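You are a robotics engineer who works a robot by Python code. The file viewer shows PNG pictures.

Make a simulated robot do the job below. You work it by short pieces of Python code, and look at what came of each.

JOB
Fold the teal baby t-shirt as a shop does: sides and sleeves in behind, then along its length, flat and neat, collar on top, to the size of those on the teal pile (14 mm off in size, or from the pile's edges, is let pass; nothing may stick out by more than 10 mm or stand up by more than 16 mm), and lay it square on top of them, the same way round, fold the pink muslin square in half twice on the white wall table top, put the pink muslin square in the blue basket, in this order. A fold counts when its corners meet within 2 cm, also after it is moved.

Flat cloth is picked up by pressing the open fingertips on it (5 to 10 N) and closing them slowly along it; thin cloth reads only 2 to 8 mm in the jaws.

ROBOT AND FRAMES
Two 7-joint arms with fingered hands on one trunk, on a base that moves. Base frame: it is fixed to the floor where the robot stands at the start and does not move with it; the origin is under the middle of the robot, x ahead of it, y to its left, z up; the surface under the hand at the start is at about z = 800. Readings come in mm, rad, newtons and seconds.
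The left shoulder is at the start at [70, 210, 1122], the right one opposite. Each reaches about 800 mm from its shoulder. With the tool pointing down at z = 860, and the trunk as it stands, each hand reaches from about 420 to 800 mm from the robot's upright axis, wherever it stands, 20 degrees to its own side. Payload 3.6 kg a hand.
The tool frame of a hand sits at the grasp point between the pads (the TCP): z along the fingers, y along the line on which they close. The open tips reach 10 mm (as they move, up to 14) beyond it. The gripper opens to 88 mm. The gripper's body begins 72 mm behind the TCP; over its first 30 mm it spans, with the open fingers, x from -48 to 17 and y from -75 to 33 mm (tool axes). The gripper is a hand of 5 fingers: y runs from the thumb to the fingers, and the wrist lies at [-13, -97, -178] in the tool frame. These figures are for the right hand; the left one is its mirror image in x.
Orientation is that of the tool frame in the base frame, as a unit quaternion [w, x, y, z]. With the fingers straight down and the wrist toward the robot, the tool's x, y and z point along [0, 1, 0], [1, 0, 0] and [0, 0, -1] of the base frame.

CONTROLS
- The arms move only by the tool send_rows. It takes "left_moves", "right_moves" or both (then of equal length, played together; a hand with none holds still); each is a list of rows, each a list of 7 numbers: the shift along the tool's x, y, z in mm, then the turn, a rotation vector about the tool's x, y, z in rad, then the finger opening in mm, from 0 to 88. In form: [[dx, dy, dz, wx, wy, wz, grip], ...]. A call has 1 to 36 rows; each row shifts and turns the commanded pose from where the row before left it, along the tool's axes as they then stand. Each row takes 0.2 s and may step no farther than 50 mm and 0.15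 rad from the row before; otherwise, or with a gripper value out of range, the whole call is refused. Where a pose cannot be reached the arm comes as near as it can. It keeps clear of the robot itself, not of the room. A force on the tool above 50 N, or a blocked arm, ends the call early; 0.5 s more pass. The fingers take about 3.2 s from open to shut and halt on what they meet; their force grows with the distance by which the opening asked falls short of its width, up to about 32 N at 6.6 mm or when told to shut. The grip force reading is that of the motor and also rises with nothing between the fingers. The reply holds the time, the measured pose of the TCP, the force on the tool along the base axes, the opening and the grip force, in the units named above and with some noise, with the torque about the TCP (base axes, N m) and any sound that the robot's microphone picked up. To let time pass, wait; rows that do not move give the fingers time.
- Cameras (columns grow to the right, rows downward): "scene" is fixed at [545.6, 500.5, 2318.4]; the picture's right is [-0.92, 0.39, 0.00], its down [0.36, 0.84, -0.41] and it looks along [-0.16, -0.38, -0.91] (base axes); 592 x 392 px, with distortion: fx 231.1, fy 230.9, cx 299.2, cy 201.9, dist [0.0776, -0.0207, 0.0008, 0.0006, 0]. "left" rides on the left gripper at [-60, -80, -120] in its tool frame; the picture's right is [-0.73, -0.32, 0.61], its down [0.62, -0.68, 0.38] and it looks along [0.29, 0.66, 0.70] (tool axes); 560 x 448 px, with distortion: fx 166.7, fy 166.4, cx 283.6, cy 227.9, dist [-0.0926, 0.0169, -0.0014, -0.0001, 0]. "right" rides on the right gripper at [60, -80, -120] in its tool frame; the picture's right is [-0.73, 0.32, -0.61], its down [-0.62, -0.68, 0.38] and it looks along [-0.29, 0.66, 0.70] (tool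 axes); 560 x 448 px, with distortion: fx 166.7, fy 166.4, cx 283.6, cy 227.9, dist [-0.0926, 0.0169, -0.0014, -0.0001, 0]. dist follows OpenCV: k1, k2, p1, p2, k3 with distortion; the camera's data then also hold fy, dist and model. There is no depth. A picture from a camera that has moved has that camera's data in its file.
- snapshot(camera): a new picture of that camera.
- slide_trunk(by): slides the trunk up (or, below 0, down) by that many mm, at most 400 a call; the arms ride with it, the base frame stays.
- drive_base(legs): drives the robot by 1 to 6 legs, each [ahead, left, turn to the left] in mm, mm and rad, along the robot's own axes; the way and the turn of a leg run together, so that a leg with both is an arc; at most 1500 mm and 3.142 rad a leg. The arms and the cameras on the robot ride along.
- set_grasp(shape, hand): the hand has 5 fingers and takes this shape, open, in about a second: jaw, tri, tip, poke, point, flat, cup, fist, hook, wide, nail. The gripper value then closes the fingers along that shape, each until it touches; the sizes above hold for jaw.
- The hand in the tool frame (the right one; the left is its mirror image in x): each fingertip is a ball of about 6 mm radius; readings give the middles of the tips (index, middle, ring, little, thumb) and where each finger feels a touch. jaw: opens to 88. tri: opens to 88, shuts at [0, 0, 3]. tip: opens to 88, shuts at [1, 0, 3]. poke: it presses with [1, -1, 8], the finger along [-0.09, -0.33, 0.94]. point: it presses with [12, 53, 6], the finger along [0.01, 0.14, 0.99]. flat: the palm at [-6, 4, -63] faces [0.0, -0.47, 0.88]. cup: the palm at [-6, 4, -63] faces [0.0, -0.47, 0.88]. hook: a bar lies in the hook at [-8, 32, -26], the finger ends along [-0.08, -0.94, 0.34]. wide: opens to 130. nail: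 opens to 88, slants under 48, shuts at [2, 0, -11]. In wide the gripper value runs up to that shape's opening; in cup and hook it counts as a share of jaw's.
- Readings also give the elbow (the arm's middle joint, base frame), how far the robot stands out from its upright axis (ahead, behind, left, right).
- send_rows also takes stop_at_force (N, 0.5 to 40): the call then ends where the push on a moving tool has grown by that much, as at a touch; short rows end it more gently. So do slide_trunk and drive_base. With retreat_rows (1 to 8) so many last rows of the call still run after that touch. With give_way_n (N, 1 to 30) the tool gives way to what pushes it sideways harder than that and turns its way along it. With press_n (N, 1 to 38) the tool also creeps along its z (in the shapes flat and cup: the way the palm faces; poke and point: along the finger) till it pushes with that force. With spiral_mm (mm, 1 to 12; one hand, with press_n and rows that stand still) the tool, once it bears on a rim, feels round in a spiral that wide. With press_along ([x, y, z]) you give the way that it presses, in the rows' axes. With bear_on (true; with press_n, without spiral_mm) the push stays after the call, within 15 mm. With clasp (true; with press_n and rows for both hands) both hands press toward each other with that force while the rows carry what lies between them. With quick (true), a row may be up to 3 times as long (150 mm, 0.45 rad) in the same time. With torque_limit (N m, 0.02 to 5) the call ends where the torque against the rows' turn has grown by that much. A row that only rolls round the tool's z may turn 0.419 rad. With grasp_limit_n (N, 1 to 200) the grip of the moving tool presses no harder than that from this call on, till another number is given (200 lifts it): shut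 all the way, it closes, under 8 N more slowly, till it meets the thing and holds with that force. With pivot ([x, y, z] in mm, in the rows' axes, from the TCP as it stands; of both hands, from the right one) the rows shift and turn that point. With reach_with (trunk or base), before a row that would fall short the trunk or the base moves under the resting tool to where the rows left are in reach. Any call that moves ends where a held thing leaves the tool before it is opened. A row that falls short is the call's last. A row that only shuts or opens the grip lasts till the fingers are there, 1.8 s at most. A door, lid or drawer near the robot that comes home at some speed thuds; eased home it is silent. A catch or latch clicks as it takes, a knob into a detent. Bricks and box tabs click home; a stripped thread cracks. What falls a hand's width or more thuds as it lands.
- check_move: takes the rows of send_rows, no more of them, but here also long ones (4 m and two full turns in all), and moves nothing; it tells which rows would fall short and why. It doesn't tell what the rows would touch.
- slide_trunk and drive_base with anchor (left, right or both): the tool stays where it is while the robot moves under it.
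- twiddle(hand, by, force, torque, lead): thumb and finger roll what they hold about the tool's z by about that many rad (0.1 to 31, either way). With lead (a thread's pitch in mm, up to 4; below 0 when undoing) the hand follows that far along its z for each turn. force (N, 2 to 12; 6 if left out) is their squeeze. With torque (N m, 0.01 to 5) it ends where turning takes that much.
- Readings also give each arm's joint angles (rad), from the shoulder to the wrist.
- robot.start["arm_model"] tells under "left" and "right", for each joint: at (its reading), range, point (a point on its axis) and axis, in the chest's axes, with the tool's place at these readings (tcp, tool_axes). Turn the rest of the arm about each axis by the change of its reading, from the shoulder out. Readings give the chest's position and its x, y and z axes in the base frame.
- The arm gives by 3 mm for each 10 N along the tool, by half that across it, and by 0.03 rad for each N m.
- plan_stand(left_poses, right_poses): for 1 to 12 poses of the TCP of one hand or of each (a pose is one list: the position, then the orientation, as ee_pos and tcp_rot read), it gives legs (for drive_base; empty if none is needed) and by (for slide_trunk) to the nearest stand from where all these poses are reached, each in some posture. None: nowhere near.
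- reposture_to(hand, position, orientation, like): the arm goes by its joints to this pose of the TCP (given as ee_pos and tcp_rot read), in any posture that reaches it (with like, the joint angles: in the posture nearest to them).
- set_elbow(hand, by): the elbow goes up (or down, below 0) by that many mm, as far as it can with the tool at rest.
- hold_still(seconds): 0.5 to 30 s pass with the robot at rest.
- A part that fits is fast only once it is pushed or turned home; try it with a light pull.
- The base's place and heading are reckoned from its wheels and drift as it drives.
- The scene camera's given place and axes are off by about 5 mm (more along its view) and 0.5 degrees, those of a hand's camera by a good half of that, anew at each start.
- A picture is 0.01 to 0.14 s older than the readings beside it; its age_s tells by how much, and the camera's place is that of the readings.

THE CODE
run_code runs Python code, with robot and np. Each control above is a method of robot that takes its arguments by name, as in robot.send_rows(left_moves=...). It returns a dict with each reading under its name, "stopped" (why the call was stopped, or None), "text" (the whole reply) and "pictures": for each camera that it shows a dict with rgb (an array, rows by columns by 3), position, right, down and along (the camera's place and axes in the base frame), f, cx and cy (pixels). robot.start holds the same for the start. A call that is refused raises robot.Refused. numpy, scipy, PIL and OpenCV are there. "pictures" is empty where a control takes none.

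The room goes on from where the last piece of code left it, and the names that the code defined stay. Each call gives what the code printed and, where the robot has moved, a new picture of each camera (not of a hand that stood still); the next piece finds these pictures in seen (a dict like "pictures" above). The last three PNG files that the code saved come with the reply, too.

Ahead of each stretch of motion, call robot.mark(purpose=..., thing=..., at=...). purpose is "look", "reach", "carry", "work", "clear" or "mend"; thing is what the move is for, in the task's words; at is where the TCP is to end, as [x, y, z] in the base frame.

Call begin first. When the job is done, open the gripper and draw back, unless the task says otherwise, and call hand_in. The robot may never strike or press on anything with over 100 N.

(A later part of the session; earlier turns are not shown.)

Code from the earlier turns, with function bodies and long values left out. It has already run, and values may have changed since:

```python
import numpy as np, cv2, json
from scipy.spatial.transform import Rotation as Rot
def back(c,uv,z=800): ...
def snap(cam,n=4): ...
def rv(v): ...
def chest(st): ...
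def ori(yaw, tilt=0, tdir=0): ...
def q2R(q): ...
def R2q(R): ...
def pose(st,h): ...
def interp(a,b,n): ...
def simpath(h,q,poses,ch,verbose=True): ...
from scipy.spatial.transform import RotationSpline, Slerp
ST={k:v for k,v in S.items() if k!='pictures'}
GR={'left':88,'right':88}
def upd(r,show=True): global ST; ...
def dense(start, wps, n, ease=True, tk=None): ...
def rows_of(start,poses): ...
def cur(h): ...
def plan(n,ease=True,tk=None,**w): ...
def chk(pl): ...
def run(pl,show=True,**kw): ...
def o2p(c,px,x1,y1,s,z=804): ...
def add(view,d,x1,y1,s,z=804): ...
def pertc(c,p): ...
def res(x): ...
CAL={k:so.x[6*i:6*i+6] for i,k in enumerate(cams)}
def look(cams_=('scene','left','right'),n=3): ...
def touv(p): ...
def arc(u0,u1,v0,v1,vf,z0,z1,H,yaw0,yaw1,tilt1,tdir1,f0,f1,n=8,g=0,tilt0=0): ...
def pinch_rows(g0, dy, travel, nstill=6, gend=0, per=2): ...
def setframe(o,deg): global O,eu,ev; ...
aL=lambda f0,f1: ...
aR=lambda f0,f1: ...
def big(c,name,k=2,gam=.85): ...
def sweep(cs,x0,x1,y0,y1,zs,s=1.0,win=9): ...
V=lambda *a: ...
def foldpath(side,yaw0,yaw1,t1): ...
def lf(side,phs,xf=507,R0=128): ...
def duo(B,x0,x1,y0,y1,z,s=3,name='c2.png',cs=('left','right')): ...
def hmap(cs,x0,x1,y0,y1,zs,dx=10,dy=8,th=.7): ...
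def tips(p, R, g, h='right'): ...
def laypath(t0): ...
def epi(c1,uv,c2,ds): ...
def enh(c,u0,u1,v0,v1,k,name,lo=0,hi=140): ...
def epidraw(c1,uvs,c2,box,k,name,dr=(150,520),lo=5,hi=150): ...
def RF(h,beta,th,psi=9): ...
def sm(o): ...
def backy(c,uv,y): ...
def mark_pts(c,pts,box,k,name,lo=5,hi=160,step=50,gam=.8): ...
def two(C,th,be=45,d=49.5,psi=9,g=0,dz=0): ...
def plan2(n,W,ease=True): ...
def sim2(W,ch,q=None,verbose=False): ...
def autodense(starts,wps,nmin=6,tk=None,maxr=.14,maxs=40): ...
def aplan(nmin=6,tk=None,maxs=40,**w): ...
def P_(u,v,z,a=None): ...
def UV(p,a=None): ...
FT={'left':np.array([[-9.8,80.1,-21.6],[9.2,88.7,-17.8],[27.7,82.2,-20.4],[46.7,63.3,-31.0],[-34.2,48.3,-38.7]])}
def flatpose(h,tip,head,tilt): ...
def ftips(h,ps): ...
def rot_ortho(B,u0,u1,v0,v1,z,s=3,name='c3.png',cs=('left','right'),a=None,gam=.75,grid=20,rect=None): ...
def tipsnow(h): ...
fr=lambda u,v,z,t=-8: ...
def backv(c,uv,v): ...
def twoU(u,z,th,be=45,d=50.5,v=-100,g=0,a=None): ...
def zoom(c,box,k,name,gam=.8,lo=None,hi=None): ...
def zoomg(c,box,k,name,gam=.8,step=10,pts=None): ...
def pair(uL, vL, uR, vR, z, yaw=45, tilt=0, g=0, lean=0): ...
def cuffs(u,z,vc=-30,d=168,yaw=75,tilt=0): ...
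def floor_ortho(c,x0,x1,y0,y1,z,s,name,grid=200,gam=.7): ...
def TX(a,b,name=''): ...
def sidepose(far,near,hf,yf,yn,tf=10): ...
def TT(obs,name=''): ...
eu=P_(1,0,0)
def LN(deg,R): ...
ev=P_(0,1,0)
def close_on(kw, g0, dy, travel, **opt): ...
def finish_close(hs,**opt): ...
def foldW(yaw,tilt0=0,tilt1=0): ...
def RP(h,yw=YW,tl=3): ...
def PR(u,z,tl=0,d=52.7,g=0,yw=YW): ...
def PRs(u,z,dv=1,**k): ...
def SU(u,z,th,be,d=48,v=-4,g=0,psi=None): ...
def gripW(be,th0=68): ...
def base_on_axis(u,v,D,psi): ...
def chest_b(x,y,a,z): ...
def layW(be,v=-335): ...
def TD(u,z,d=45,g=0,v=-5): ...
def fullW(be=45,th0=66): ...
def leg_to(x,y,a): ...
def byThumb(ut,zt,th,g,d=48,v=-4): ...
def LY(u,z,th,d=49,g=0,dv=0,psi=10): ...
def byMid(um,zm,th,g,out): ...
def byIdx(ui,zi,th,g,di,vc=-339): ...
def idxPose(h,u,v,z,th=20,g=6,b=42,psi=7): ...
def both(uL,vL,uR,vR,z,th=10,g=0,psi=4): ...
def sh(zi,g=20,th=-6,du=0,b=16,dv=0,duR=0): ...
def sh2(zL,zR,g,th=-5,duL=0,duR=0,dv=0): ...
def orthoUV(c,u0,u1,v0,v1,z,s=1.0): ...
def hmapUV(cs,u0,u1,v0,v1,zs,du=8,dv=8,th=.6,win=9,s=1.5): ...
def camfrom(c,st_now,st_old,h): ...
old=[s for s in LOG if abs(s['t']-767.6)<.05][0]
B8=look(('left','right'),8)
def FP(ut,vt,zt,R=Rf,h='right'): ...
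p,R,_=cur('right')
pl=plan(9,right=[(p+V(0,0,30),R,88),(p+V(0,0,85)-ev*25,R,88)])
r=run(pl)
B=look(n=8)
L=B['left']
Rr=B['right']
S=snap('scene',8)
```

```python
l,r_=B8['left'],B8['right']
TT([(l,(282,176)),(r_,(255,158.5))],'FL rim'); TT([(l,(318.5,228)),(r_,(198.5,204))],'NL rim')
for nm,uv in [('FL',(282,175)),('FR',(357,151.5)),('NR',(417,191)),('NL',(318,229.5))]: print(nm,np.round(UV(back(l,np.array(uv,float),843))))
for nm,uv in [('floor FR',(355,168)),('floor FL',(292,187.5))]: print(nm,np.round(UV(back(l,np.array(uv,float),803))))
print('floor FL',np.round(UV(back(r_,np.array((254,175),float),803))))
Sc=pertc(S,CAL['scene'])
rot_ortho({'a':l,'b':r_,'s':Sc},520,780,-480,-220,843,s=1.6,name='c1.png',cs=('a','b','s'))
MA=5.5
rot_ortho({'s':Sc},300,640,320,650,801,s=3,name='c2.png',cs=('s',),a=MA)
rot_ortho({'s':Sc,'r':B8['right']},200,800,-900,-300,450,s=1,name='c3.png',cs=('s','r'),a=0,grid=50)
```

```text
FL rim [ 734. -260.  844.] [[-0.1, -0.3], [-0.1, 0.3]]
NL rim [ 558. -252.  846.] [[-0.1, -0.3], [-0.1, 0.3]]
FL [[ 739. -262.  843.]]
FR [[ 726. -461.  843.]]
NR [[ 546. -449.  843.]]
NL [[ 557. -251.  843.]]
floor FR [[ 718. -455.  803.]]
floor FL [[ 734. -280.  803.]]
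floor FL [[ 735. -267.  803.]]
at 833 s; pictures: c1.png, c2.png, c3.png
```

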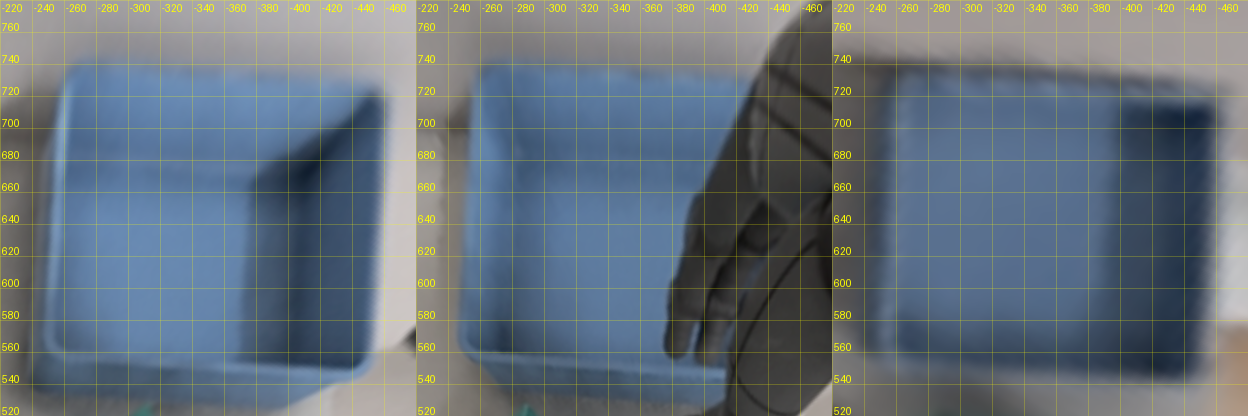

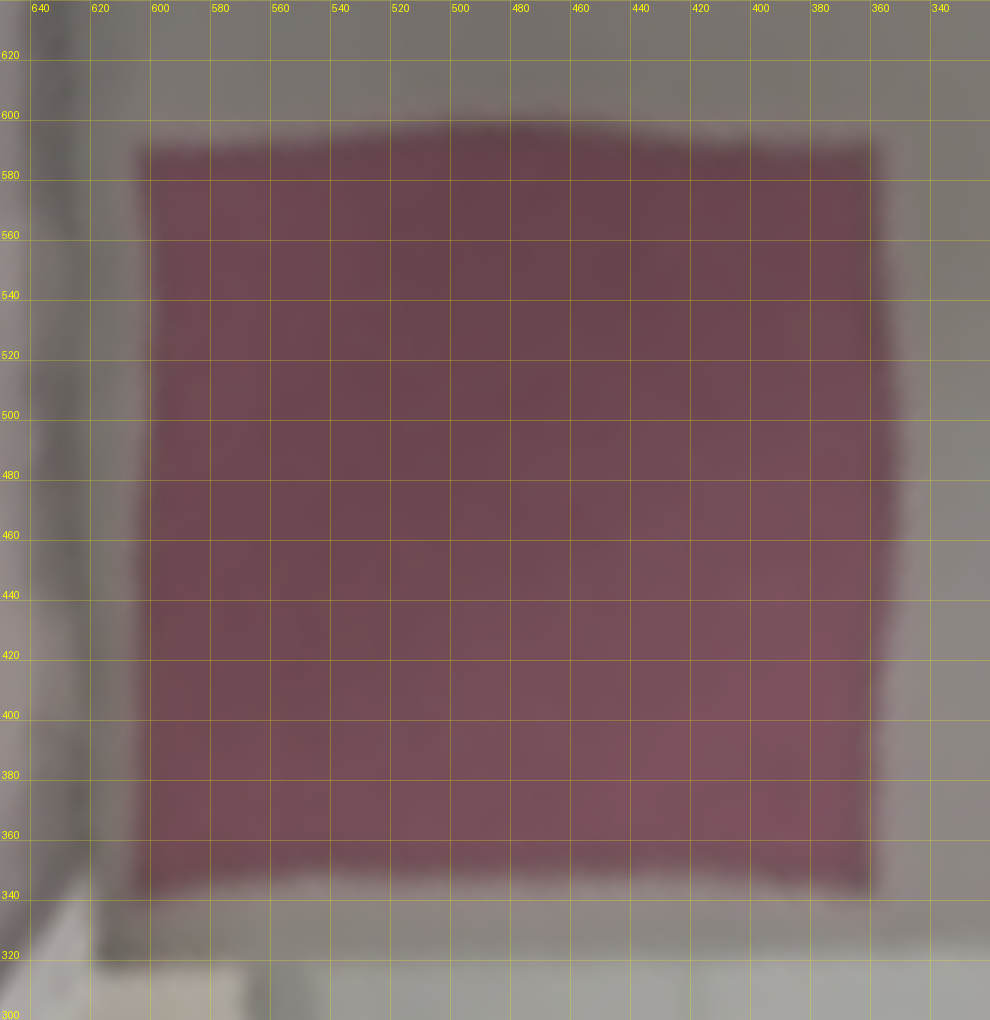

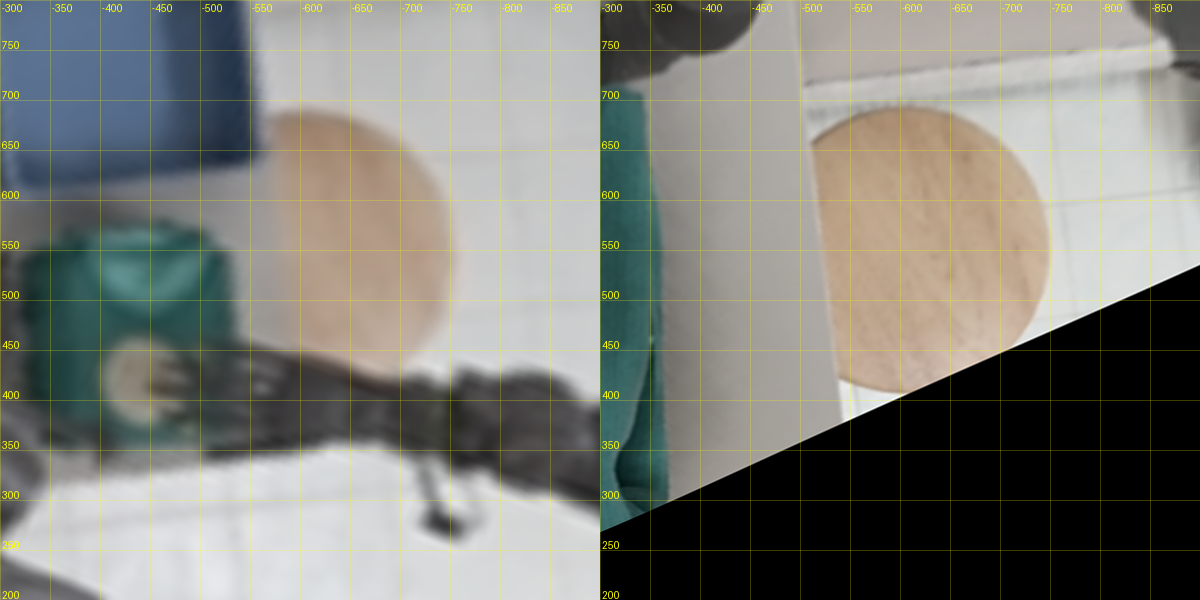

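```python
def M_(m,n,z): return P_(m,n,z,MA)
def MN(p):
    p=np.array(p,float); a=np.radians(MA); c,s=np.cos(a),np.sin(a)
    return np.stack([p[...,0]*c+p[...,1]*s,-p[...,0]*s+p[...,1]*c,p[...,2]],-1)
em=M_(1,0,0); en=M_(0,1,0)
def F1(n,z,th=0,g=0,mL=360,mR=574,nR=0,yl=0,yr=0):
    hd=MA+90
    return {'left':(M_(mL,n,z),ori(hd+yl,th,hd),g),'right':(M_(mR,n+nR,z),ori(hd+yr,th,hd),g)}
q0={'left':np.array(old['left_joint angles']),'right':np.array(old['right_joint angles'])}
import itertools,time
res=[]
t0=time.time()
for H,bm,dn,cz in itertools.product((50,65,80),(90,150),(290,350),(1200,1300)):
    b=M_(bm,100-dn,0); ch=chest_b(b[0],b[1],np.radians(H+MA),cz)
    W=[F1(112,900),F1(112,808),F1(100,808),F1(220,900),F1(335,812,-15)]
    o=sim2(W,ch,q0)
    print(H,bm,dn,cz,'L',sm(o['left'][1:]),'| R',sm(o['right'][1:]),np.round(MN(o['left'][-1][3][3])),np.round(MN(o['right'][2][3][3])))
print(time.time()-t0)
```

```text
50 90 290 1200 L 0/0.02 0/0.02 0/0.08 0/0.31 | R 0/0.78 0/0.78 0/0.55 57/0.14 [  96.  281. 1158.] [ 582. -273. 1082.]
50 90 290 1300 L 1/0.02 2/0.02 1/0.03 0/0.40 | R 0/0.99 0/0.99 0/0.72 103/0.22 [ 109.  248. 1173.] [ 558. -246. 1136.]
50 90 350 1200 L 0/0.04 0/0.02 0/0.09 0/0.34 | R 0/0.75 0/0.75 0/0.55 115/0.22 [  96.  218. 1141.] [ 573. -276. 1072.]
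50 90 350 1300 L 0/0.03 2/0.02 1/0.05 0/0.48 | R 0/0.90 0/0.94 0/0.61 158/0.07 [ 126.  170. 1159.] [ 539. -250. 1125.]
50 150 290 1200 L 0/0.02 4/0.02 0/0.06 0/0.31 | R 0/0.72 0/0.70 0/0.52 33/0.13 [ 102.  300. 1168.] [ 640. -270. 1076.]
50 150 290 1300 L 2/0.02 2/0.02 1/0.02 0/0.40 | R 0/0.93 0/0.92 0/0.69 76/0.12 [ 115.  275. 1186.] [ 613. -252. 1128.]
50 150 350 1200 L 0/0.02 0/0.02 0/0.06 0/0.35 | R 0/0.71 0/0.70 0/0.54 92/0.23 [  98.  239. 1154.] [ 631. -274. 1068.]
50 150 350 1300 L 2/0.02 3/0.02 2/0.03 0/0.47 | R 0/0.92 0/0.91 0/0.66 135/0.24 [ 119.  209. 1175.] [ 597. -256. 1121.]
65 90 290 1200 L 2/0.02 14/0.02 0/0.08 0/0.30 | R 0/0.71 0/0.68 0/0.59 1/0.16 [  90.  218. 1129.] [ 607. -254. 1125.]
65 90 290 1300 L 3/0.02 6/0.02 3/0.03 2/0.08 | R 0/1.01 0/0.98 0/0.82 48/0.02 [ 143.  129. 1151.] [ 591. -223. 1172.]
65 90 350 1200 L 0/0.04 0/0.02 0/0.10 0/0.21 | R 0/0.84 0/0.84 0/0.57 56/0.11 [ 126.  123. 1106.] [ 603. -265. 1102.]
65 90 350 1300 L 0/0.06 3/0.02 2/0.06 40/0.20 | R 0/1.06 0/1.06 0/0.78 102/0.27 [ 119.   98. 1153.] [ 580. -236. 1154.]
65 150 290 1200 L 0/0.02 0/0.02 0/0.09 0/0.32 | R 0/0.55 0/0.52 0/0.53 0/0.46 [  94.  250. 1150.] [ 665. -248. 1115.]
65 150 290 1300 L 3/0.02 3/0.02 2/0.03 0/0.41 | R 0/0.84 0/0.81 0/0.75 21/0.28 [ 110.  213. 1163.] [ 645. -225. 1159.]
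65 150 350 1200 L 0/0.03 0/0.02 0/0.11 0/0.36 | R 0/0.72 0/0.68 0/0.53 34/0.02 [ 103.  182. 1130.] [ 660. -258. 1094.]
65 150 350 1300 L 0/0.02 4/0.02 2/0.06 0/0.28 | R 0/0.96 0/0.95 0/0.74 78/0.07 [ 159.  114. 1151.] [ 635. -239. 1144.]
80 90 290 1200 L 93/0.02 97/0.02 75/0.02 207/0.02 | R 0/0.59 0/0.56 0/0.68 0/0.47 [  77.  138. 1084.] [ 614. -202. 1193.]
80 90 290 1300 L 66/0.02 37/0.02 25/0.02 216/0.02 | R 0/0.88 0/0.86 0/0.87 0/0.36 [  74.  115. 1144.] [ 606. -173. 1219.]
80 90 350 1200 L 40/0.02 44/0.02 23/0.06 200/0.02 | R 0/0.72 0/0.69 0/0.68 4/0.08 [  78.   83. 1096.] [ 615. -229. 1162.]
80 90 350 1300 L 51/0.02 39/0.02 13/0.04 197/0.11 | R 0/1.02 0/0.98 0/0.95 48/0.34 [  52.   73. 1146.] [ 600. -200. 1196.]
80 150 290 1200 L 34/0.02 46/0.02 17/0.08 0/0.17 | R 0/0.42 0/0.39 0/0.52 0/0.47 [  98.  177. 1116.] [ 675. -194. 1183.]
80 150 290 1300 L 24/0.02 17/0.02 5/0.03 56/0.02 | R 0/0.72 0/0.69 0/0.71 0/0.72 [ 133.  117. 1147.] [ 665. -166. 1211.]
80 150 350 1200 L 0/0.03 0/0.02 0/0.11 31/0.02 | R 0/0.55 0/0.52 0/0.61 0/0.48 [ 137.   86. 1102.] [ 674. -221. 1153.]
80 150 350 1300 L 0/0.06 4/0.02 3/0.06 110/0.02 | R 0/0.85 0/0.82 0/0.84 25/0.26 [ 134.   60. 1153.] [ 656. -198. 1187.]
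3.3646304607391357
at 833 s; pictures: none, as the robot has not moved
```

```python
def F1(n,z,th=0,g=0,mN=358,mF=574,near='right',dn=0,yl=0,yr=0):
    # hands face each other; th>0: tool z leans toward +n
    mm={'right':mN if near=='right' else mF,'left':mF if near=='right' else mN}
    return {'left':(M_(mm['left'],n,z),ori(MA-90+yl,th,MA+90),g),'right':(M_(mm['right'],n+dn,z),ori(MA+90+yr,th,MA+90),g)}
for near in ('right','left'):
  for H,bm,bn,cz in itertools.product((0,15),(0,60),(40,120),(1172,1260)):
    b=M_(bm,bn,0); ch=chest_b(b[0],b[1],np.radians(H+MA),cz)
    ns=bn-120
    W=[F1(357,900,near=near),F1(357,808,near=near),F1(150,815,near=near),F1(ns,815,near=near),F1(ns+120,900,near=near),F1(ns+235,812,-15,near=near)]
    o=sim2(W,ch,q0)
    print(near,H,bm,bn,cz,'L',sm(o['left'][1:]),'| R',sm(o['right'][1:]),np.round(MN(o['left'][1][3][3])))
```

```text
right 0 0 40 1172 L 0/0.07 0/0.34 0/0.25 0/0.30 0/0.26 | R 26/0.02 0/0.54 0/0.41 0/0.35 0/0.34 [ 310.  421. 1076.]
right 0 0 40 1260 L 16/0.05 4/0.33 28/0.03 1710/0.02 1805/0.02 | R 112/0.02 0/0.61 0/0.64 0/0.48 0/0.37 [ 331.  348. 1124.]
right 0 0 120 1172 L 0/0.20 0/0.38 0/0.25 0/0.29 0/0.26 | R 0/0.29 0/0.53 0/0.41 0/0.35 0/0.35 [ 309.  497. 1067.]
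right 0 0 120 1260 L 0/0.18 0/0.39 28/0.04 1704/0.02 1806/0.02 | R 0/0.24 0/0.68 0/0.64 0/0.49 0/0.38 [ 324.  429. 1112.]
right 0 60 40 1172 L 0/0.21 0/0.44 0/0.48 0/0.37 0/0.41 | R 0/0.02 0/0.51 0/0.21 0/0.15 0/0.30 [ 311.  483. 1079.]
right 0 60 40 1260 L 0/0.22 0/0.47 0/0.35 0/0.42 0/0.38 | R 41/0.02 0/0.57 0/0.45 0/0.30 0/0.30 [ 325.  443. 1116.]
right 0 60 120 1172 L 0/0.32 0/0.47 0/0.48 0/0.37 0/0.41 | R 0/0.29 0/0.34 0/0.21 0/0.15 0/0.30 [ 323.  549. 1070.]
right 0 60 120 1260 L 0/0.36 0/0.51 0/0.35 0/0.42 0/0.38 | R 0/0.27 0/0.57 0/0.45 0/0.30 0/0.31 [ 328.  514. 1109.]
right 15 0 40 1172 L 30/0.02 20/0.17 186/0.02 90/0.17 10/0.07 | R 0/0.34 0/0.47 0/0.25 0/0.14 0/0.30 [ 296.  350. 1080.]
right 15 0 40 1260 L 62/0.08 51/0.03 187/0.09 151/0.02 48/0.16 | R 0/0.27 0/0.69 0/0.48 0/0.29 0/0.36 [ 276.  359. 1128.]
right 15 0 120 1172 L 10/0.02 6/0.14 188/0.02 96/0.02 186/0.07 | R 0/0.61 0/0.32 0/0.25 0/0.14 0/0.30 [ 305.  393. 1079.]
right 15 0 120 1260 L 43/0.10 40/0.17 175/0.02 108/0.11 47/0.10 | R 0/0.56 0/0.55 0/0.48 0/0.29 0/0.37 [ 290.  386. 1129.]
right 15 60 40 1172 L 0/0.10 0/0.35 40/0.02 0/0.31 0/0.27 | R 0/0.31 0/0.32 0/0.07 44/0.02 0/0.24 [ 307.  438. 1072.]
right 15 60 40 1260 L 12/0.09 0/0.35 123/0.02 42/0.35 0/0.21 | R 0/0.28 0/0.55 0/0.33 0/0.13 0/0.29 [ 323.  377. 1118.]
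right 15 60 120 1172 L 0/0.21 0/0.39 40/0.02 0/0.31 0/0.27 | R 0/0.57 0/0.16 0/0.07 44/0.02 0/0.24 [ 310.  509. 1063.]
right 15 60 120 1260 L 0/0.21 0/0.32 103/0.02 42/0.35 0/0.21 | R 0/0.54 0/0.40 0/0.33 0/0.13 0/0.29 [ 321.  449. 1108.]
left 0 0 40 1172 L 0/0.51 0/0.41 0/0.46 0/0.35 0/0.50 | R 274/0.09 216/0.29 0/0.27 0/0.29 27/0.02 [ 133.  549. 1127.]
left 0 0 40 1260 L 0/0.60 0/0.64 0/0.54 0/0.46 0/0.76 | R 283/0.10 229/0.02 6/0.29 0/0.33 39/0.11 [ 153.  532. 1165.]
left 0 0 120 1172 L 0/0.52 0/0.45 0/0.47 0/0.35 0/0.50 | R 116/0.08 55/0.36 0/0.28 0/0.30 27/0.02 [ 161.  618. 1107.]
left 0 0 120 1260 L 0/0.71 0/0.64 0/0.55 0/0.47 0/0.76 | R 155/0.10 103/0.35 0/0.29 0/0.33 39/0.11 [ 175.  598. 1149.]
left 0 60 40 1172 L 0/0.48 0/0.22 0/0.38 0/0.15 0/0.31 | R 282/0.04 1726/0.02 1779/0.02 1649/0.02 1825/0.02 [ 155.  557. 1155.]
left 0 60 40 1260 L 0/0.71 0/0.45 0/0.48 0/0.30 0/0.58 | R 298/0.08 1701/0.02 1822/0.02 1765/0.02 1802/0.02 [ 185.  546. 1193.]
left 0 60 120 1172 L 0/0.33 0/0.26 0/0.39 0/0.15 0/0.31 | R 82/0.02 0/0.47 0/0.39 0/0.37 0/0.35 [ 186.  630. 1129.]
left 0 60 120 1260 L 0/0.56 0/0.49 0/0.49 0/0.30 0/0.58 | R 148/0.08 1816/0.02 1749/0.02 1789/0.02 1796/0.02 [ 208.  614. 1169.]
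left 15 0 40 1172 L 0/0.33 0/0.50 0/0.37 0/0.42 0/0.57 | R 58/0.02 18/0.45 0/0.38 0/0.34 0/0.35 [ 108.  541. 1081.]
left 15 0 40 1260 L 0/0.39 0/0.55 0/0.34 0/0.43 0/0.56 | R 87/0.02 60/0.52 0/0.41 0/0.40 0/0.42 [ 118.  516. 1119.]
left 15 0 120 1172 L 0/0.43 0/0.51 0/0.37 0/0.42 0/0.57 | R 0/0.29 0/0.46 0/0.39 0/0.35 0/0.35 [ 135.  606. 1068.]
left 15 0 120 1260 L 0/0.50 0/0.56 0/0.34 0/0.43 0/0.56 | R 33/0.07 8/0.51 0/0.42 0/0.41 0/0.43 [ 137.  580. 1108.]
left 15 60 40 1172 L 0/0.40 0/0.40 0/0.43 0/0.36 0/0.49 | R 0/0.04 0/0.55 0/0.52 0/0.41 0/0.36 [ 118.  556. 1093.]
left 15 60 40 1260 L 0/0.48 0/0.56 0/0.42 0/0.39 0/0.69 | R 40/0.11 1829/0.02 1771/0.02 1743/0.02 1756/0.02 [ 132.  537. 1134.]
left 15 60 120 1172 L 0/0.49 0/0.45 0/0.42 0/0.36 0/0.49 | R 0/0.51 0/0.56 0/0.53 0/0.41 0/0.37 [ 151.  625. 1076.]
left 15 60 120 1260 L 0/0.59 0/0.54 0/0.42 0/0.40 0/0.69 | R 0/0.35 0/0.63 0/0.59 0/0.50 0/0.44 [ 157.  603. 1119.]
at 833 s; pictures: none, as the robot has not moved
```

```python
bT=M_(50,80,0); aT=np.radians(MA+4)
for cz in (1180,1210):
    ch=chest_b(bT[0],bT[1],aT,cz); ns=-45
    W=[F1(357,930),F1(357,808),F1(150,815,mN=378,mF=594),F1(ns,815,mN=388,mF=604),F1(ns+120,900,mN=388,mF=604),F1(ns+235,812,-15,mN=388,mF=604)]
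    o=sim2(W,ch,q0); print(cz,'L',sm(o['left']),'| R',sm(o['right']),[np.round(MN(x[3][3])).tolist() for x in o['left'][:2]])
def torel(w,b_to,a_to):
    x0,y0,a0=ST['robot x, y, heading']; Q=rv([0,0,a0-a_to])
    return {h:(V(x0,y0,0)+Q@(w[h][0]-V(b_to[0],b_to[1],0)),Q@w[h][1],w[h][2]) for h in w}
hv=torel(F1(355,905,g=24),bT,aT)
print({h:np.round(UV(hv[h][0])).tolist() for h in hv},ST['chest position'])
pR,RR_,_=cur('right'); pL,RL,_=cur('left')
Rm=Slerp([0,1],Rot.from_matrix([RR_,hv['right'][1]]))(0.5).as_matrix()
RmL=Slerp([0,1],Rot.from_matrix([RL,hv['left'][1]]))(0.55).as_matrix()
W={'right':[(0.5*(pR+hv['right'][0])+V(0,0,15),Rm,88),(hv['right'][0],hv['right'][1],88)],'left':[(0.45*pL+0.55*hv['left'][0]+eu*15,RmL,24),hv['left']]}
pl=aplan(12,tk=[0,.5,1],**W); print(len(pl['left'])); chk(pl)
for a,b in zip(pl['left'],pl['right']): print(np.round(UV(a[0])),np.round(UV(a[0]+a[1]@V(-60,-80,-120))),np.round(UV(b[0])),np.round(UV(b[0]+b[1]@FT['right'][1])))
```

```text
1180 L 0/0.09 0/0.24 0/0.40 0/0.15 0/0.31 0/0.28 | R 0/0.24 0/0.23 0/0.47 0/0.31 0/0.23 0/0.33 [[304.0, 526.0, 1128.0], [312.0, 500.0, 1077.0]]
1210 L 0/0.12 0/0.24 0/0.41 34/0.02 1677/0.02 1758/0.02 | R 0/0.24 0/0.23 0/0.54 0/0.39 0/0.27 0/0.33 [[304.0, 522.0, 1143.0], [315.0, 488.0, 1089.0]]
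{'left': [437.0, -99.0, 905.0], 'right': [222.0, -79.0, 905.0]} [-40.6, -343.9, 1215.3]
23
right_moves max step 23.5 rot 0.041
left_moves max step 8.1 rot 0.137
every row is in reach
left fingertips at the last pose, as now bent (base frame): [[445.0, -31.0, 902.0], [459.0, -31.0, 902.0], [473.0, -29.0, 904.0], [486.0, -29.0, 915.0], [446.0, 5.0, 903.0]]
right fingertips at the last pose, as now bent (base frame): [[215.0, 45.0, 926.0], [233.0, 57.0, 924.0], [252.0, 49.0, 926.0], [272.0, 33.0, 937.0], [194.0, 8.0, 945.0]]
[ 490. -179.  956.] [ 410. -166. 1090.] [ 369. -347.  883.] [ 400. -283.  940.]
[ 490. -178.  955.] [ 410. -163. 1089.] [ 367. -343.  884.] [ 398. -279.  940.]
[ 490. -176.  954.] [ 409. -160. 1087.] [ 365. -339.  885.] [ 395. -273.  941.]
[ 490. -174.  953.] [ 408. -155. 1084.] [ 361. -332.  887.] [ 391. -266.  942.]
[ 489. -170.  951.] [ 406. -149. 1081.] [ 356. -323.  890.] [ 386. -256.  944.]
[ 489. -167.  948.] [ 405. -142. 1078.] [ 350. -312.  893.] [ 379. -243.  945.]
[ 487. -162.  945.] [ 403. -133. 1073.] [ 342. -298.  897.] [ 371. -228.  947.]
[ 486. -156.  942.] [ 401. -122. 1068.] [ 334. -282.  900.] [ 362. -211.  949.]
[ 484. -151.  938.] [ 399. -110. 1063.] [ 324. -265.  904.] [ 351. -191.  950.]
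[ 481. -144.  934.] [ 397.  -97. 1057.] [ 313. -245.  907.] [ 340. -170.  950.]
[ 478. -138.  930.] [ 396.  -84. 1052.] [ 302. -225.  908.] [ 328. -148.  949.]
[ 474. -132.  926.] [ 395.  -72. 1047.] [ 291. -205.  908.] [ 315. -125.  946.]
[ 470. -127.  923.] [ 394.  -61. 1043.] [ 280. -184.  908.] [ 303. -103.  943.]
[ 465. -121.  919.] [ 393.  -51. 1039.] [ 269. -165.  908.] [291. -83. 940.]
[ 460. -116.  916.] [ 391.  -42. 1035.] [ 259. -147.  908.] [280. -64. 937.]
[ 455. -112.  913.] [ 390.  -35. 1033.] [ 250. -131.  908.] [271. -47. 934.]
[ 451. -108.  911.] [ 388.  -29. 1030.] [ 243. -118.  907.] [262. -32. 931.]
[ 447. -105.  909.] [ 387.  -24. 1029.] [ 237. -107.  907.] [256. -20. 929.]
[ 444. -103.  908.] [ 386.  -21. 1027.] [232. -98. 906.] [250. -11. 927.]
[ 441. -101.  907.] [ 386.  -18. 1026.] [228. -91. 906.] [246.  -4. 925.]
[ 440. -100.  906.] [ 385.  -16. 1026.] [226. -86. 905.] [243.   1. 924.]
[438. -99. 905.] [ 385.  -15. 1025.] [224. -82. 905.] [241.   5. 924.]
[437. -99. 905.] [ 384.  -14. 1025.] [222. -79. 905.] [239.   8. 923.]
at 833 s; pictures: scene
```

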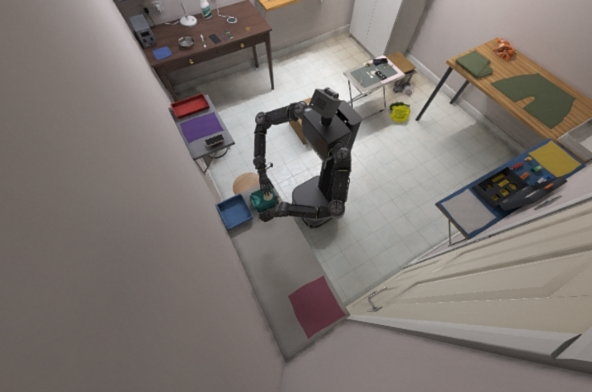

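```python
robot.mark(purpose='reach',thing='pink muslin square, right corners',at=M_(358,369,816).round().tolist())
r=run(pl)
r=robot.set_grasp(shape='jaw',hand='right'); upd(r); GR['right']=88
print(ST['left_joint angles'],ST['right_joint angles'],ST['stands out'],ST['chest position'])
x0,y0,a0=ST['robot x, y, heading']
for h in ['left','right']:
    e=np.array(ST[h+'_elbow'])-V(x0,y0,0); print(h,'elbow after the drive',np.round(MN(V(bT[0],bT[1],0)+rv([0,0,aT-a0])@e)))
B=look(('left',),6); big(B['left'],'c1.png')
```

```text
t 839.6 stopped None
  left [447.9, -12.9, 904.4] F [0.9, -0.1, 0.6] open 23.5 ff 0.1 elbow [160.0, 116.0, 1130.0]
  right [233.2, -33.9, 904.9] F [-0.3, 0.8, -0.1] open 0.0 ff 0.0 elbow [326.0, -413.0, 1121.0]
  err right [ 0.3  1.7 -0.1] deg 0.5
  err left [ 0.1  0.5 -0.6] deg 0.3
t 840.5 stopped None
  left [447.9, -13.0, 904.4] F [0.7, -0.1, 0.6] open 23.5 ff 0.0 elbow [160.0, 116.0, 1130.0]
  right [232.5, -34.2, 905.2] F [-0.4, 0.2, 0.0] open 84.0 ff 0.0 elbow [326.0, -413.0, 1121.0]
[1.152, 0.831, -1.299, 1.241, 1.962, -1.271, -1.393] [1.264, -0.166, -1.717, 1.546, 1.063, -0.85, 0.342] [610.0, 270.0, 490.0, 270.0] [-40.8, -342.1, 1215.1]
left elbow after the drive [ 301.  513. 1130.]
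right elbow after the drive [ 412.  -30. 1121.]
at 841 s; pictures: scene, right, left, c1.png
```

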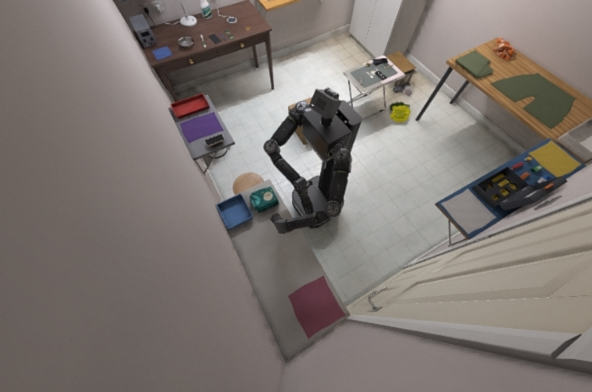

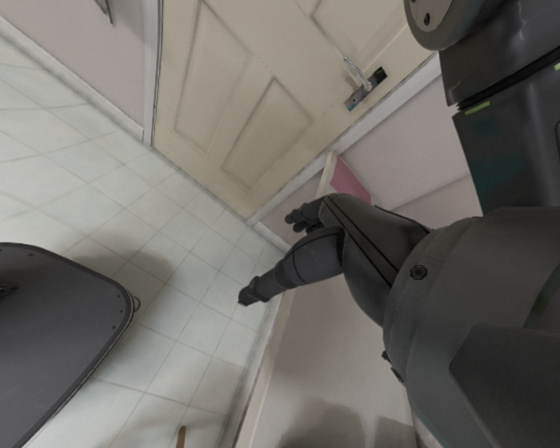

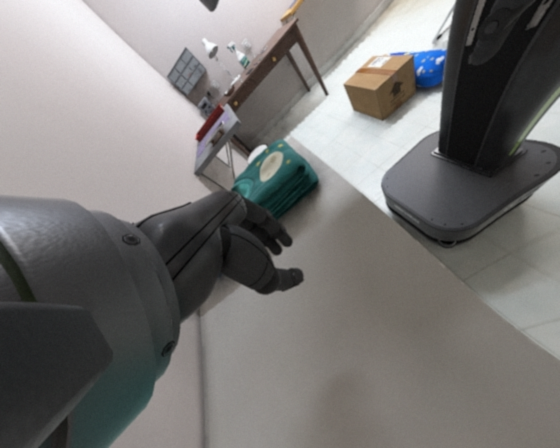

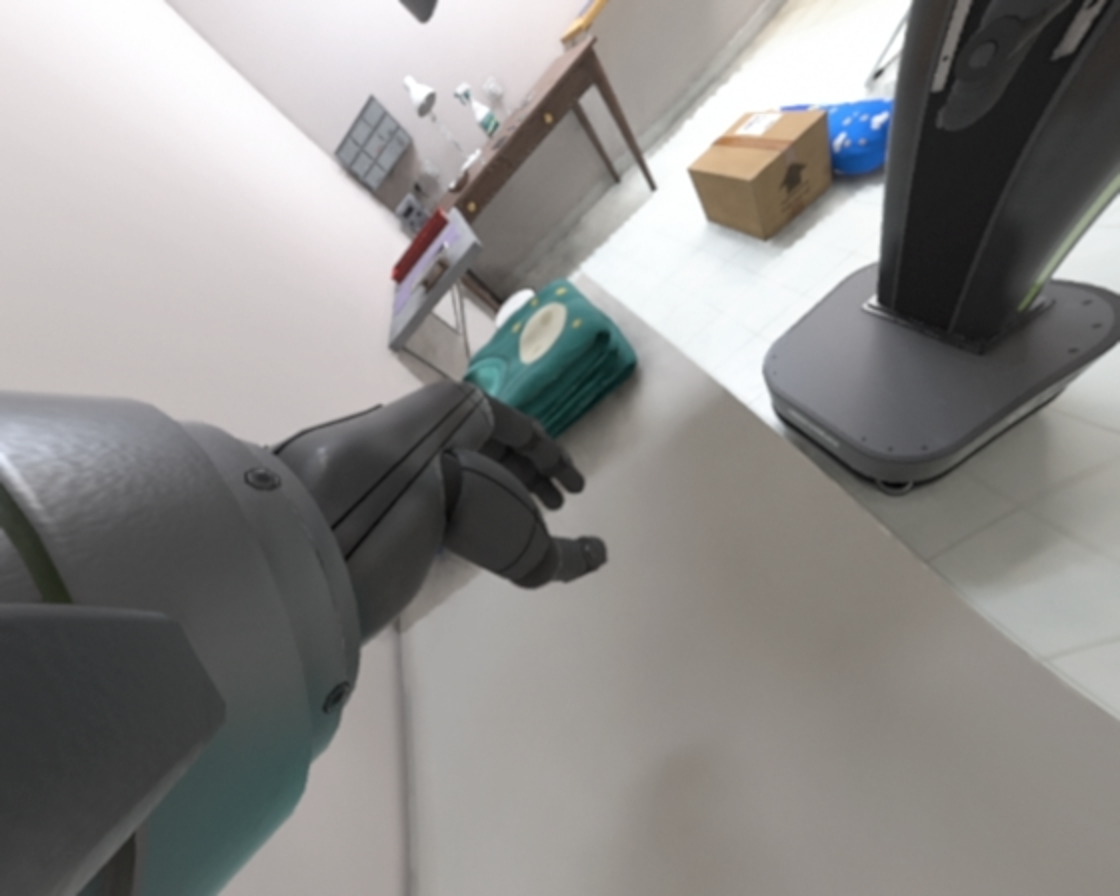

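```python
bT=M_(50,60,0)
leg=leg_to(bT[0],bT[1],aT); print(leg)
r=robot.drive_base(legs=[leg]); upd(r)
print(ST['robot x, y, heading'],{h:np.round(MN(pose(ST,h)[0])).tolist() for h in ['left','right']},MN(ST['left_elbow']))
B=look(n=6); L=B['left']; Rr=B['right']
rot_ortho(B,300,640,300,660,801,s=1.6,name='c3.png',cs=('left','right','scene'),a=MA)
big(L,'c1.png'); big(Rr,'c2.png')
```

```text
[156.1944533160569, 384.58864367099596, -0.0071937210605386714]
t 843.6 stopped None
  left [539.4, 397.5, 904.1] F [0.0, -0.2, 0.6] open 23.5 ff 0.0 elbow [252.0, 527.0, 1130.0]
  right [323.7, 377.4, 905.0] F [-0.5, 0.2, 0.4] open 87.7 ff 0.1 elbow [415.0, -2.0, 1121.0]
[46.0, 62.2, 0.175] {'left': [575.0, 344.0, 904.0], 'right': [358.0, 345.0, 905.0]} [ 301.4  500.4 1130. ]
at 844 s; pictures: scene, right, left, c3.png, c1.png, c2.png
```

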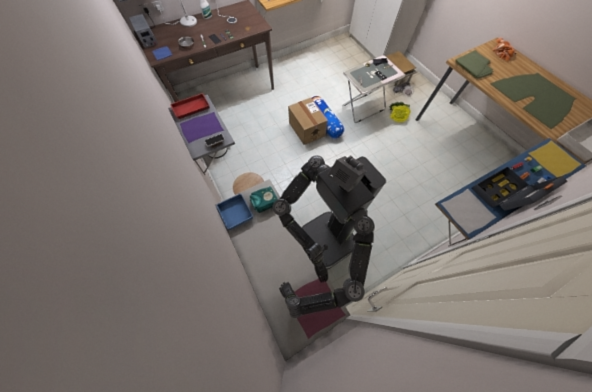

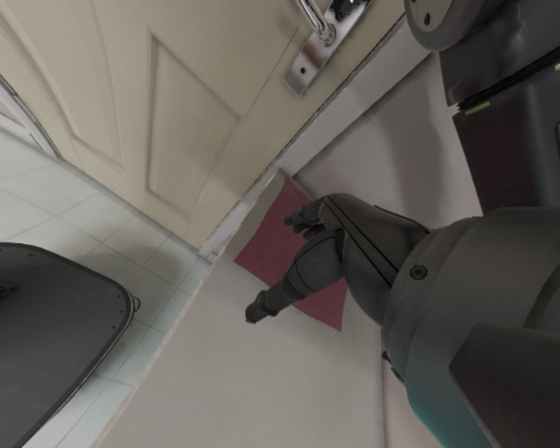

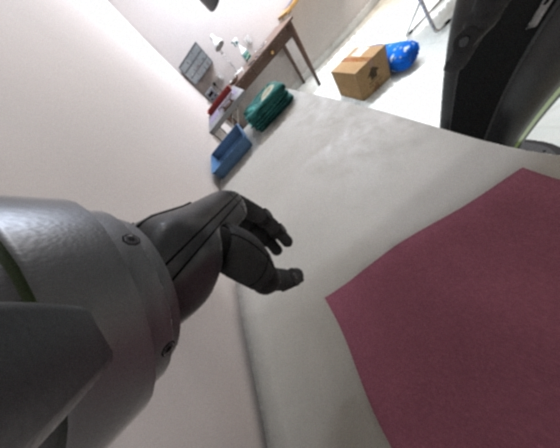

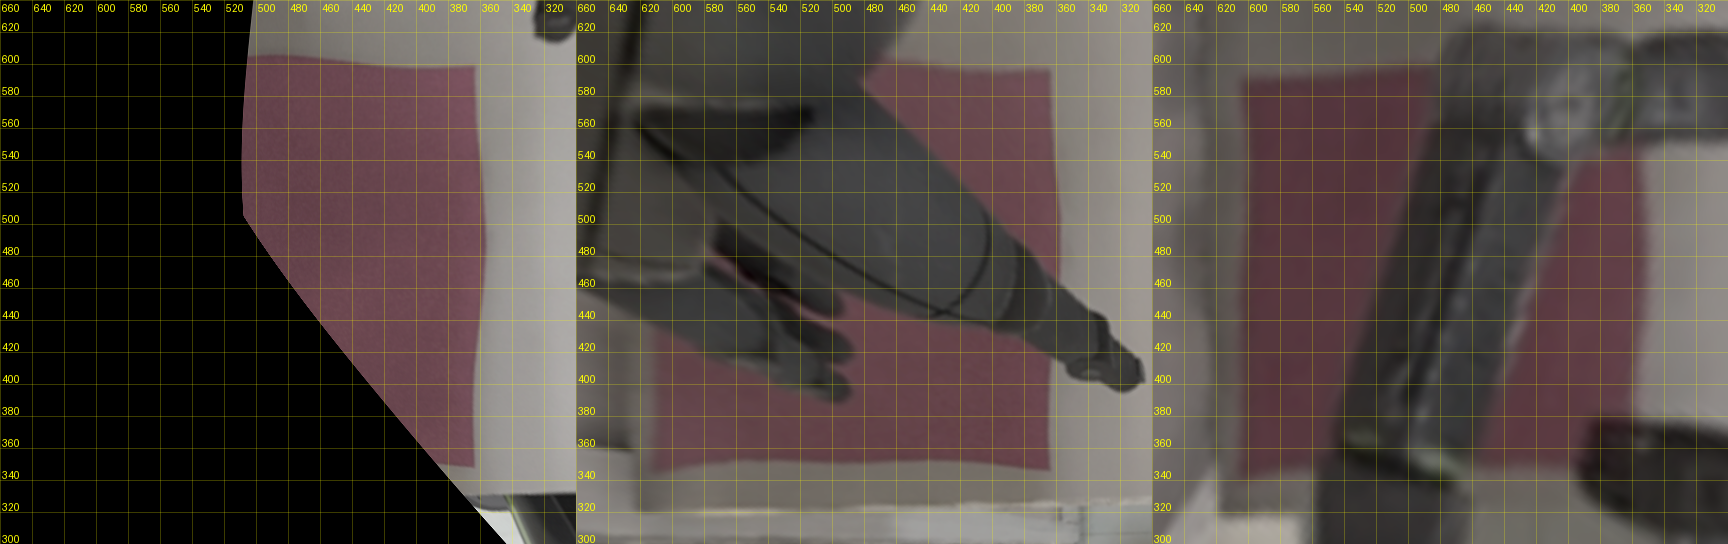

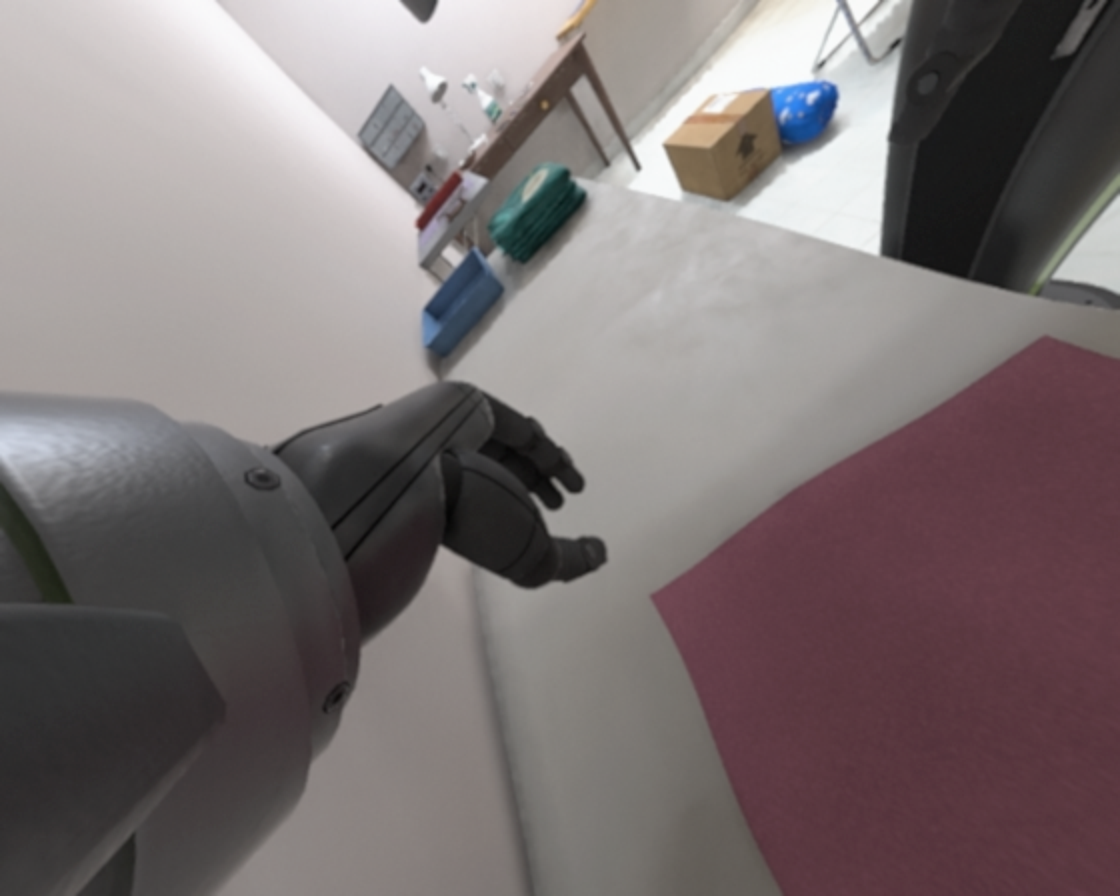

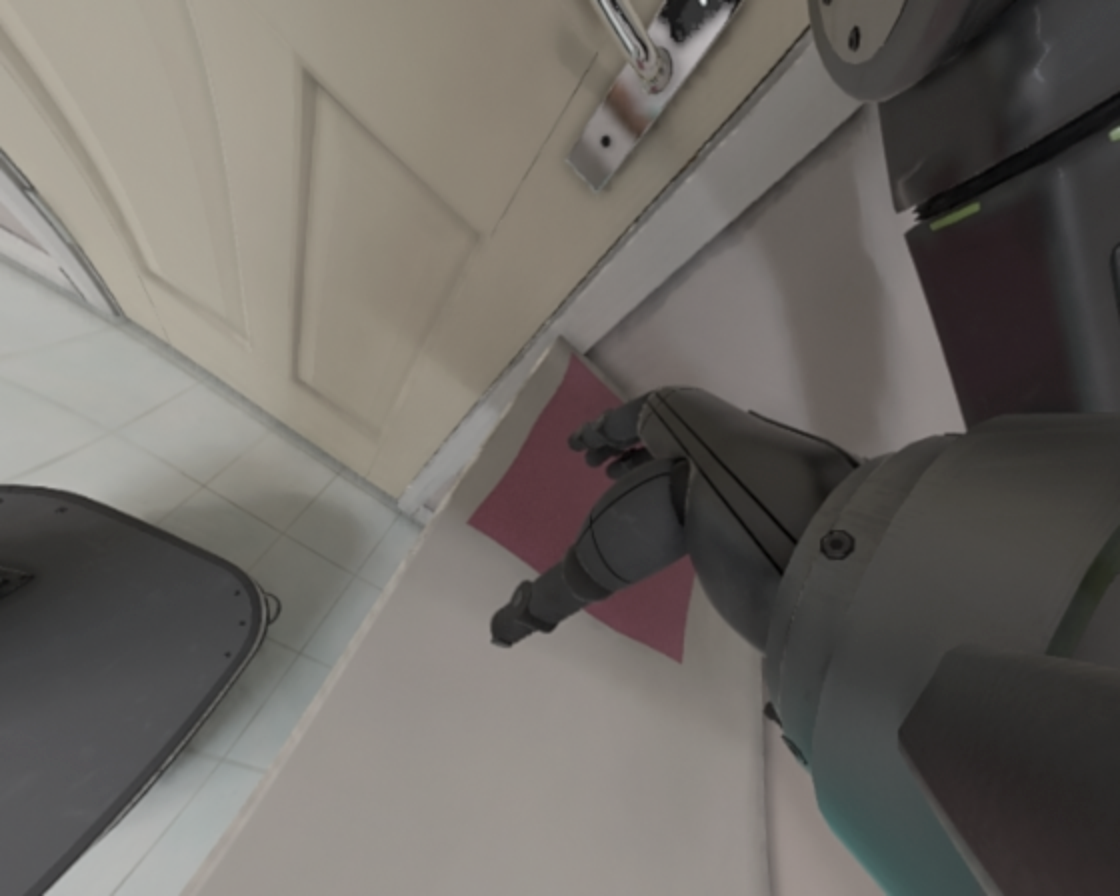

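```python
r=robot.slide_trunk(by=-45); upd(r)
def F1(n,z,th=0,g=0,mN=363,mF=580,dn=0,dth=0,yl=0,yr=0):
    return {'left':(M_(mF,n,z),ori(MA-90+yl,th,MA+90),g),'right':(M_(mN,n+dn,z),ori(MA+90+yr,th+dth,MA+90),g)}
w=F1(372,819,1.5,20,dth=2)
W={h:[w[h]] for h in w}
pl=aplan(10,**W); 
for h in w: print(h,np.round(MN(tips(*w[h],h)),1).tolist())
def reach_ok(pl):
    t=robot.check_move(**{h+'_moves':rows_of(cur(h),pl[h]) for h in pl})['text']; ok='every row is in reach' in t
    if not ok: print(t[:900])
    return ok
assert reach_ok(pl)
r=run(pl)
def tipsMN(h): return MN(pose(ST,h)[0]+np.array(ST[h+'_fingertips'])@pose(ST,h)[1].T).round(1).tolist()
print(tipsMN('left'),tipsMN('right'),MN(ST['left_elbow']),ST['chest position'])
B=look(n=6); L=B['left']; Rr=B['right']
rot_ortho(B,320,620,320,440,801,s=3.2,name='c3.png',cs=('left','right'),a=MA)
big(L,'c1.png'); big(Rr,'c2.png')
```

```text
t 844.7 stopped None
  left [539.4, 396.6, 859.4] F [0.5, 0.1, 1.5] open 23.5 ff 0.0 elbow [252.0, 527.0, 1085.0]
  right [323.6, 376.7, 860.6] F [-1.2, 1.2, 0.5] open 87.7 ff 0.0 elbow [416.0, -3.0, 1077.0]
left [[575.5, 356.1, 815.1], [588.6, 356.1, 815.2], [602.5, 355.0, 817.9], [615.6, 353.7, 829.1], [580.0, 389.0, 817.8]]
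right [[358.5, 388.2, 816.5], [371.6, 388.2, 816.6], [385.5, 389.0, 819.3], [398.6, 389.3, 830.7], [363.0, 355.1, 816.4]]
t 847.9 stopped None
  left [541.6, 426.2, 819.6] F [0.6, -0.3, 1.4] open 20.7 ff 0.1 elbow [258.0, 517.0, 1072.0]
  right [325.9, 404.5, 818.8] F [-0.4, 0.1, 0.9] open 19.7 ff 0.0 elbow [383.0, 8.0, 1021.0]
  err left [-0.1  0.3  0.6] deg 0.2
  err right [ 0.2 -0.6 -0.2] deg 0.2
[[575.3, 355.9, 816.7], [589.1, 356.7, 815.5], [602.9, 356.3, 818.4], [616.3, 353.5, 829.5], [579.7, 388.9, 817.6]] [[357.9, 387.1, 816.4], [372.2, 387.4, 816.6], [385.8, 387.3, 819.3], [399.1, 388.2, 829.9], [363.9, 354.4, 814.6]] [ 306.4  489.9 1072. ] [48.9, 70.0, 1170.9]
at 848 s; pictures: scene, right, left, c3.png, c1.png, c2.png
```

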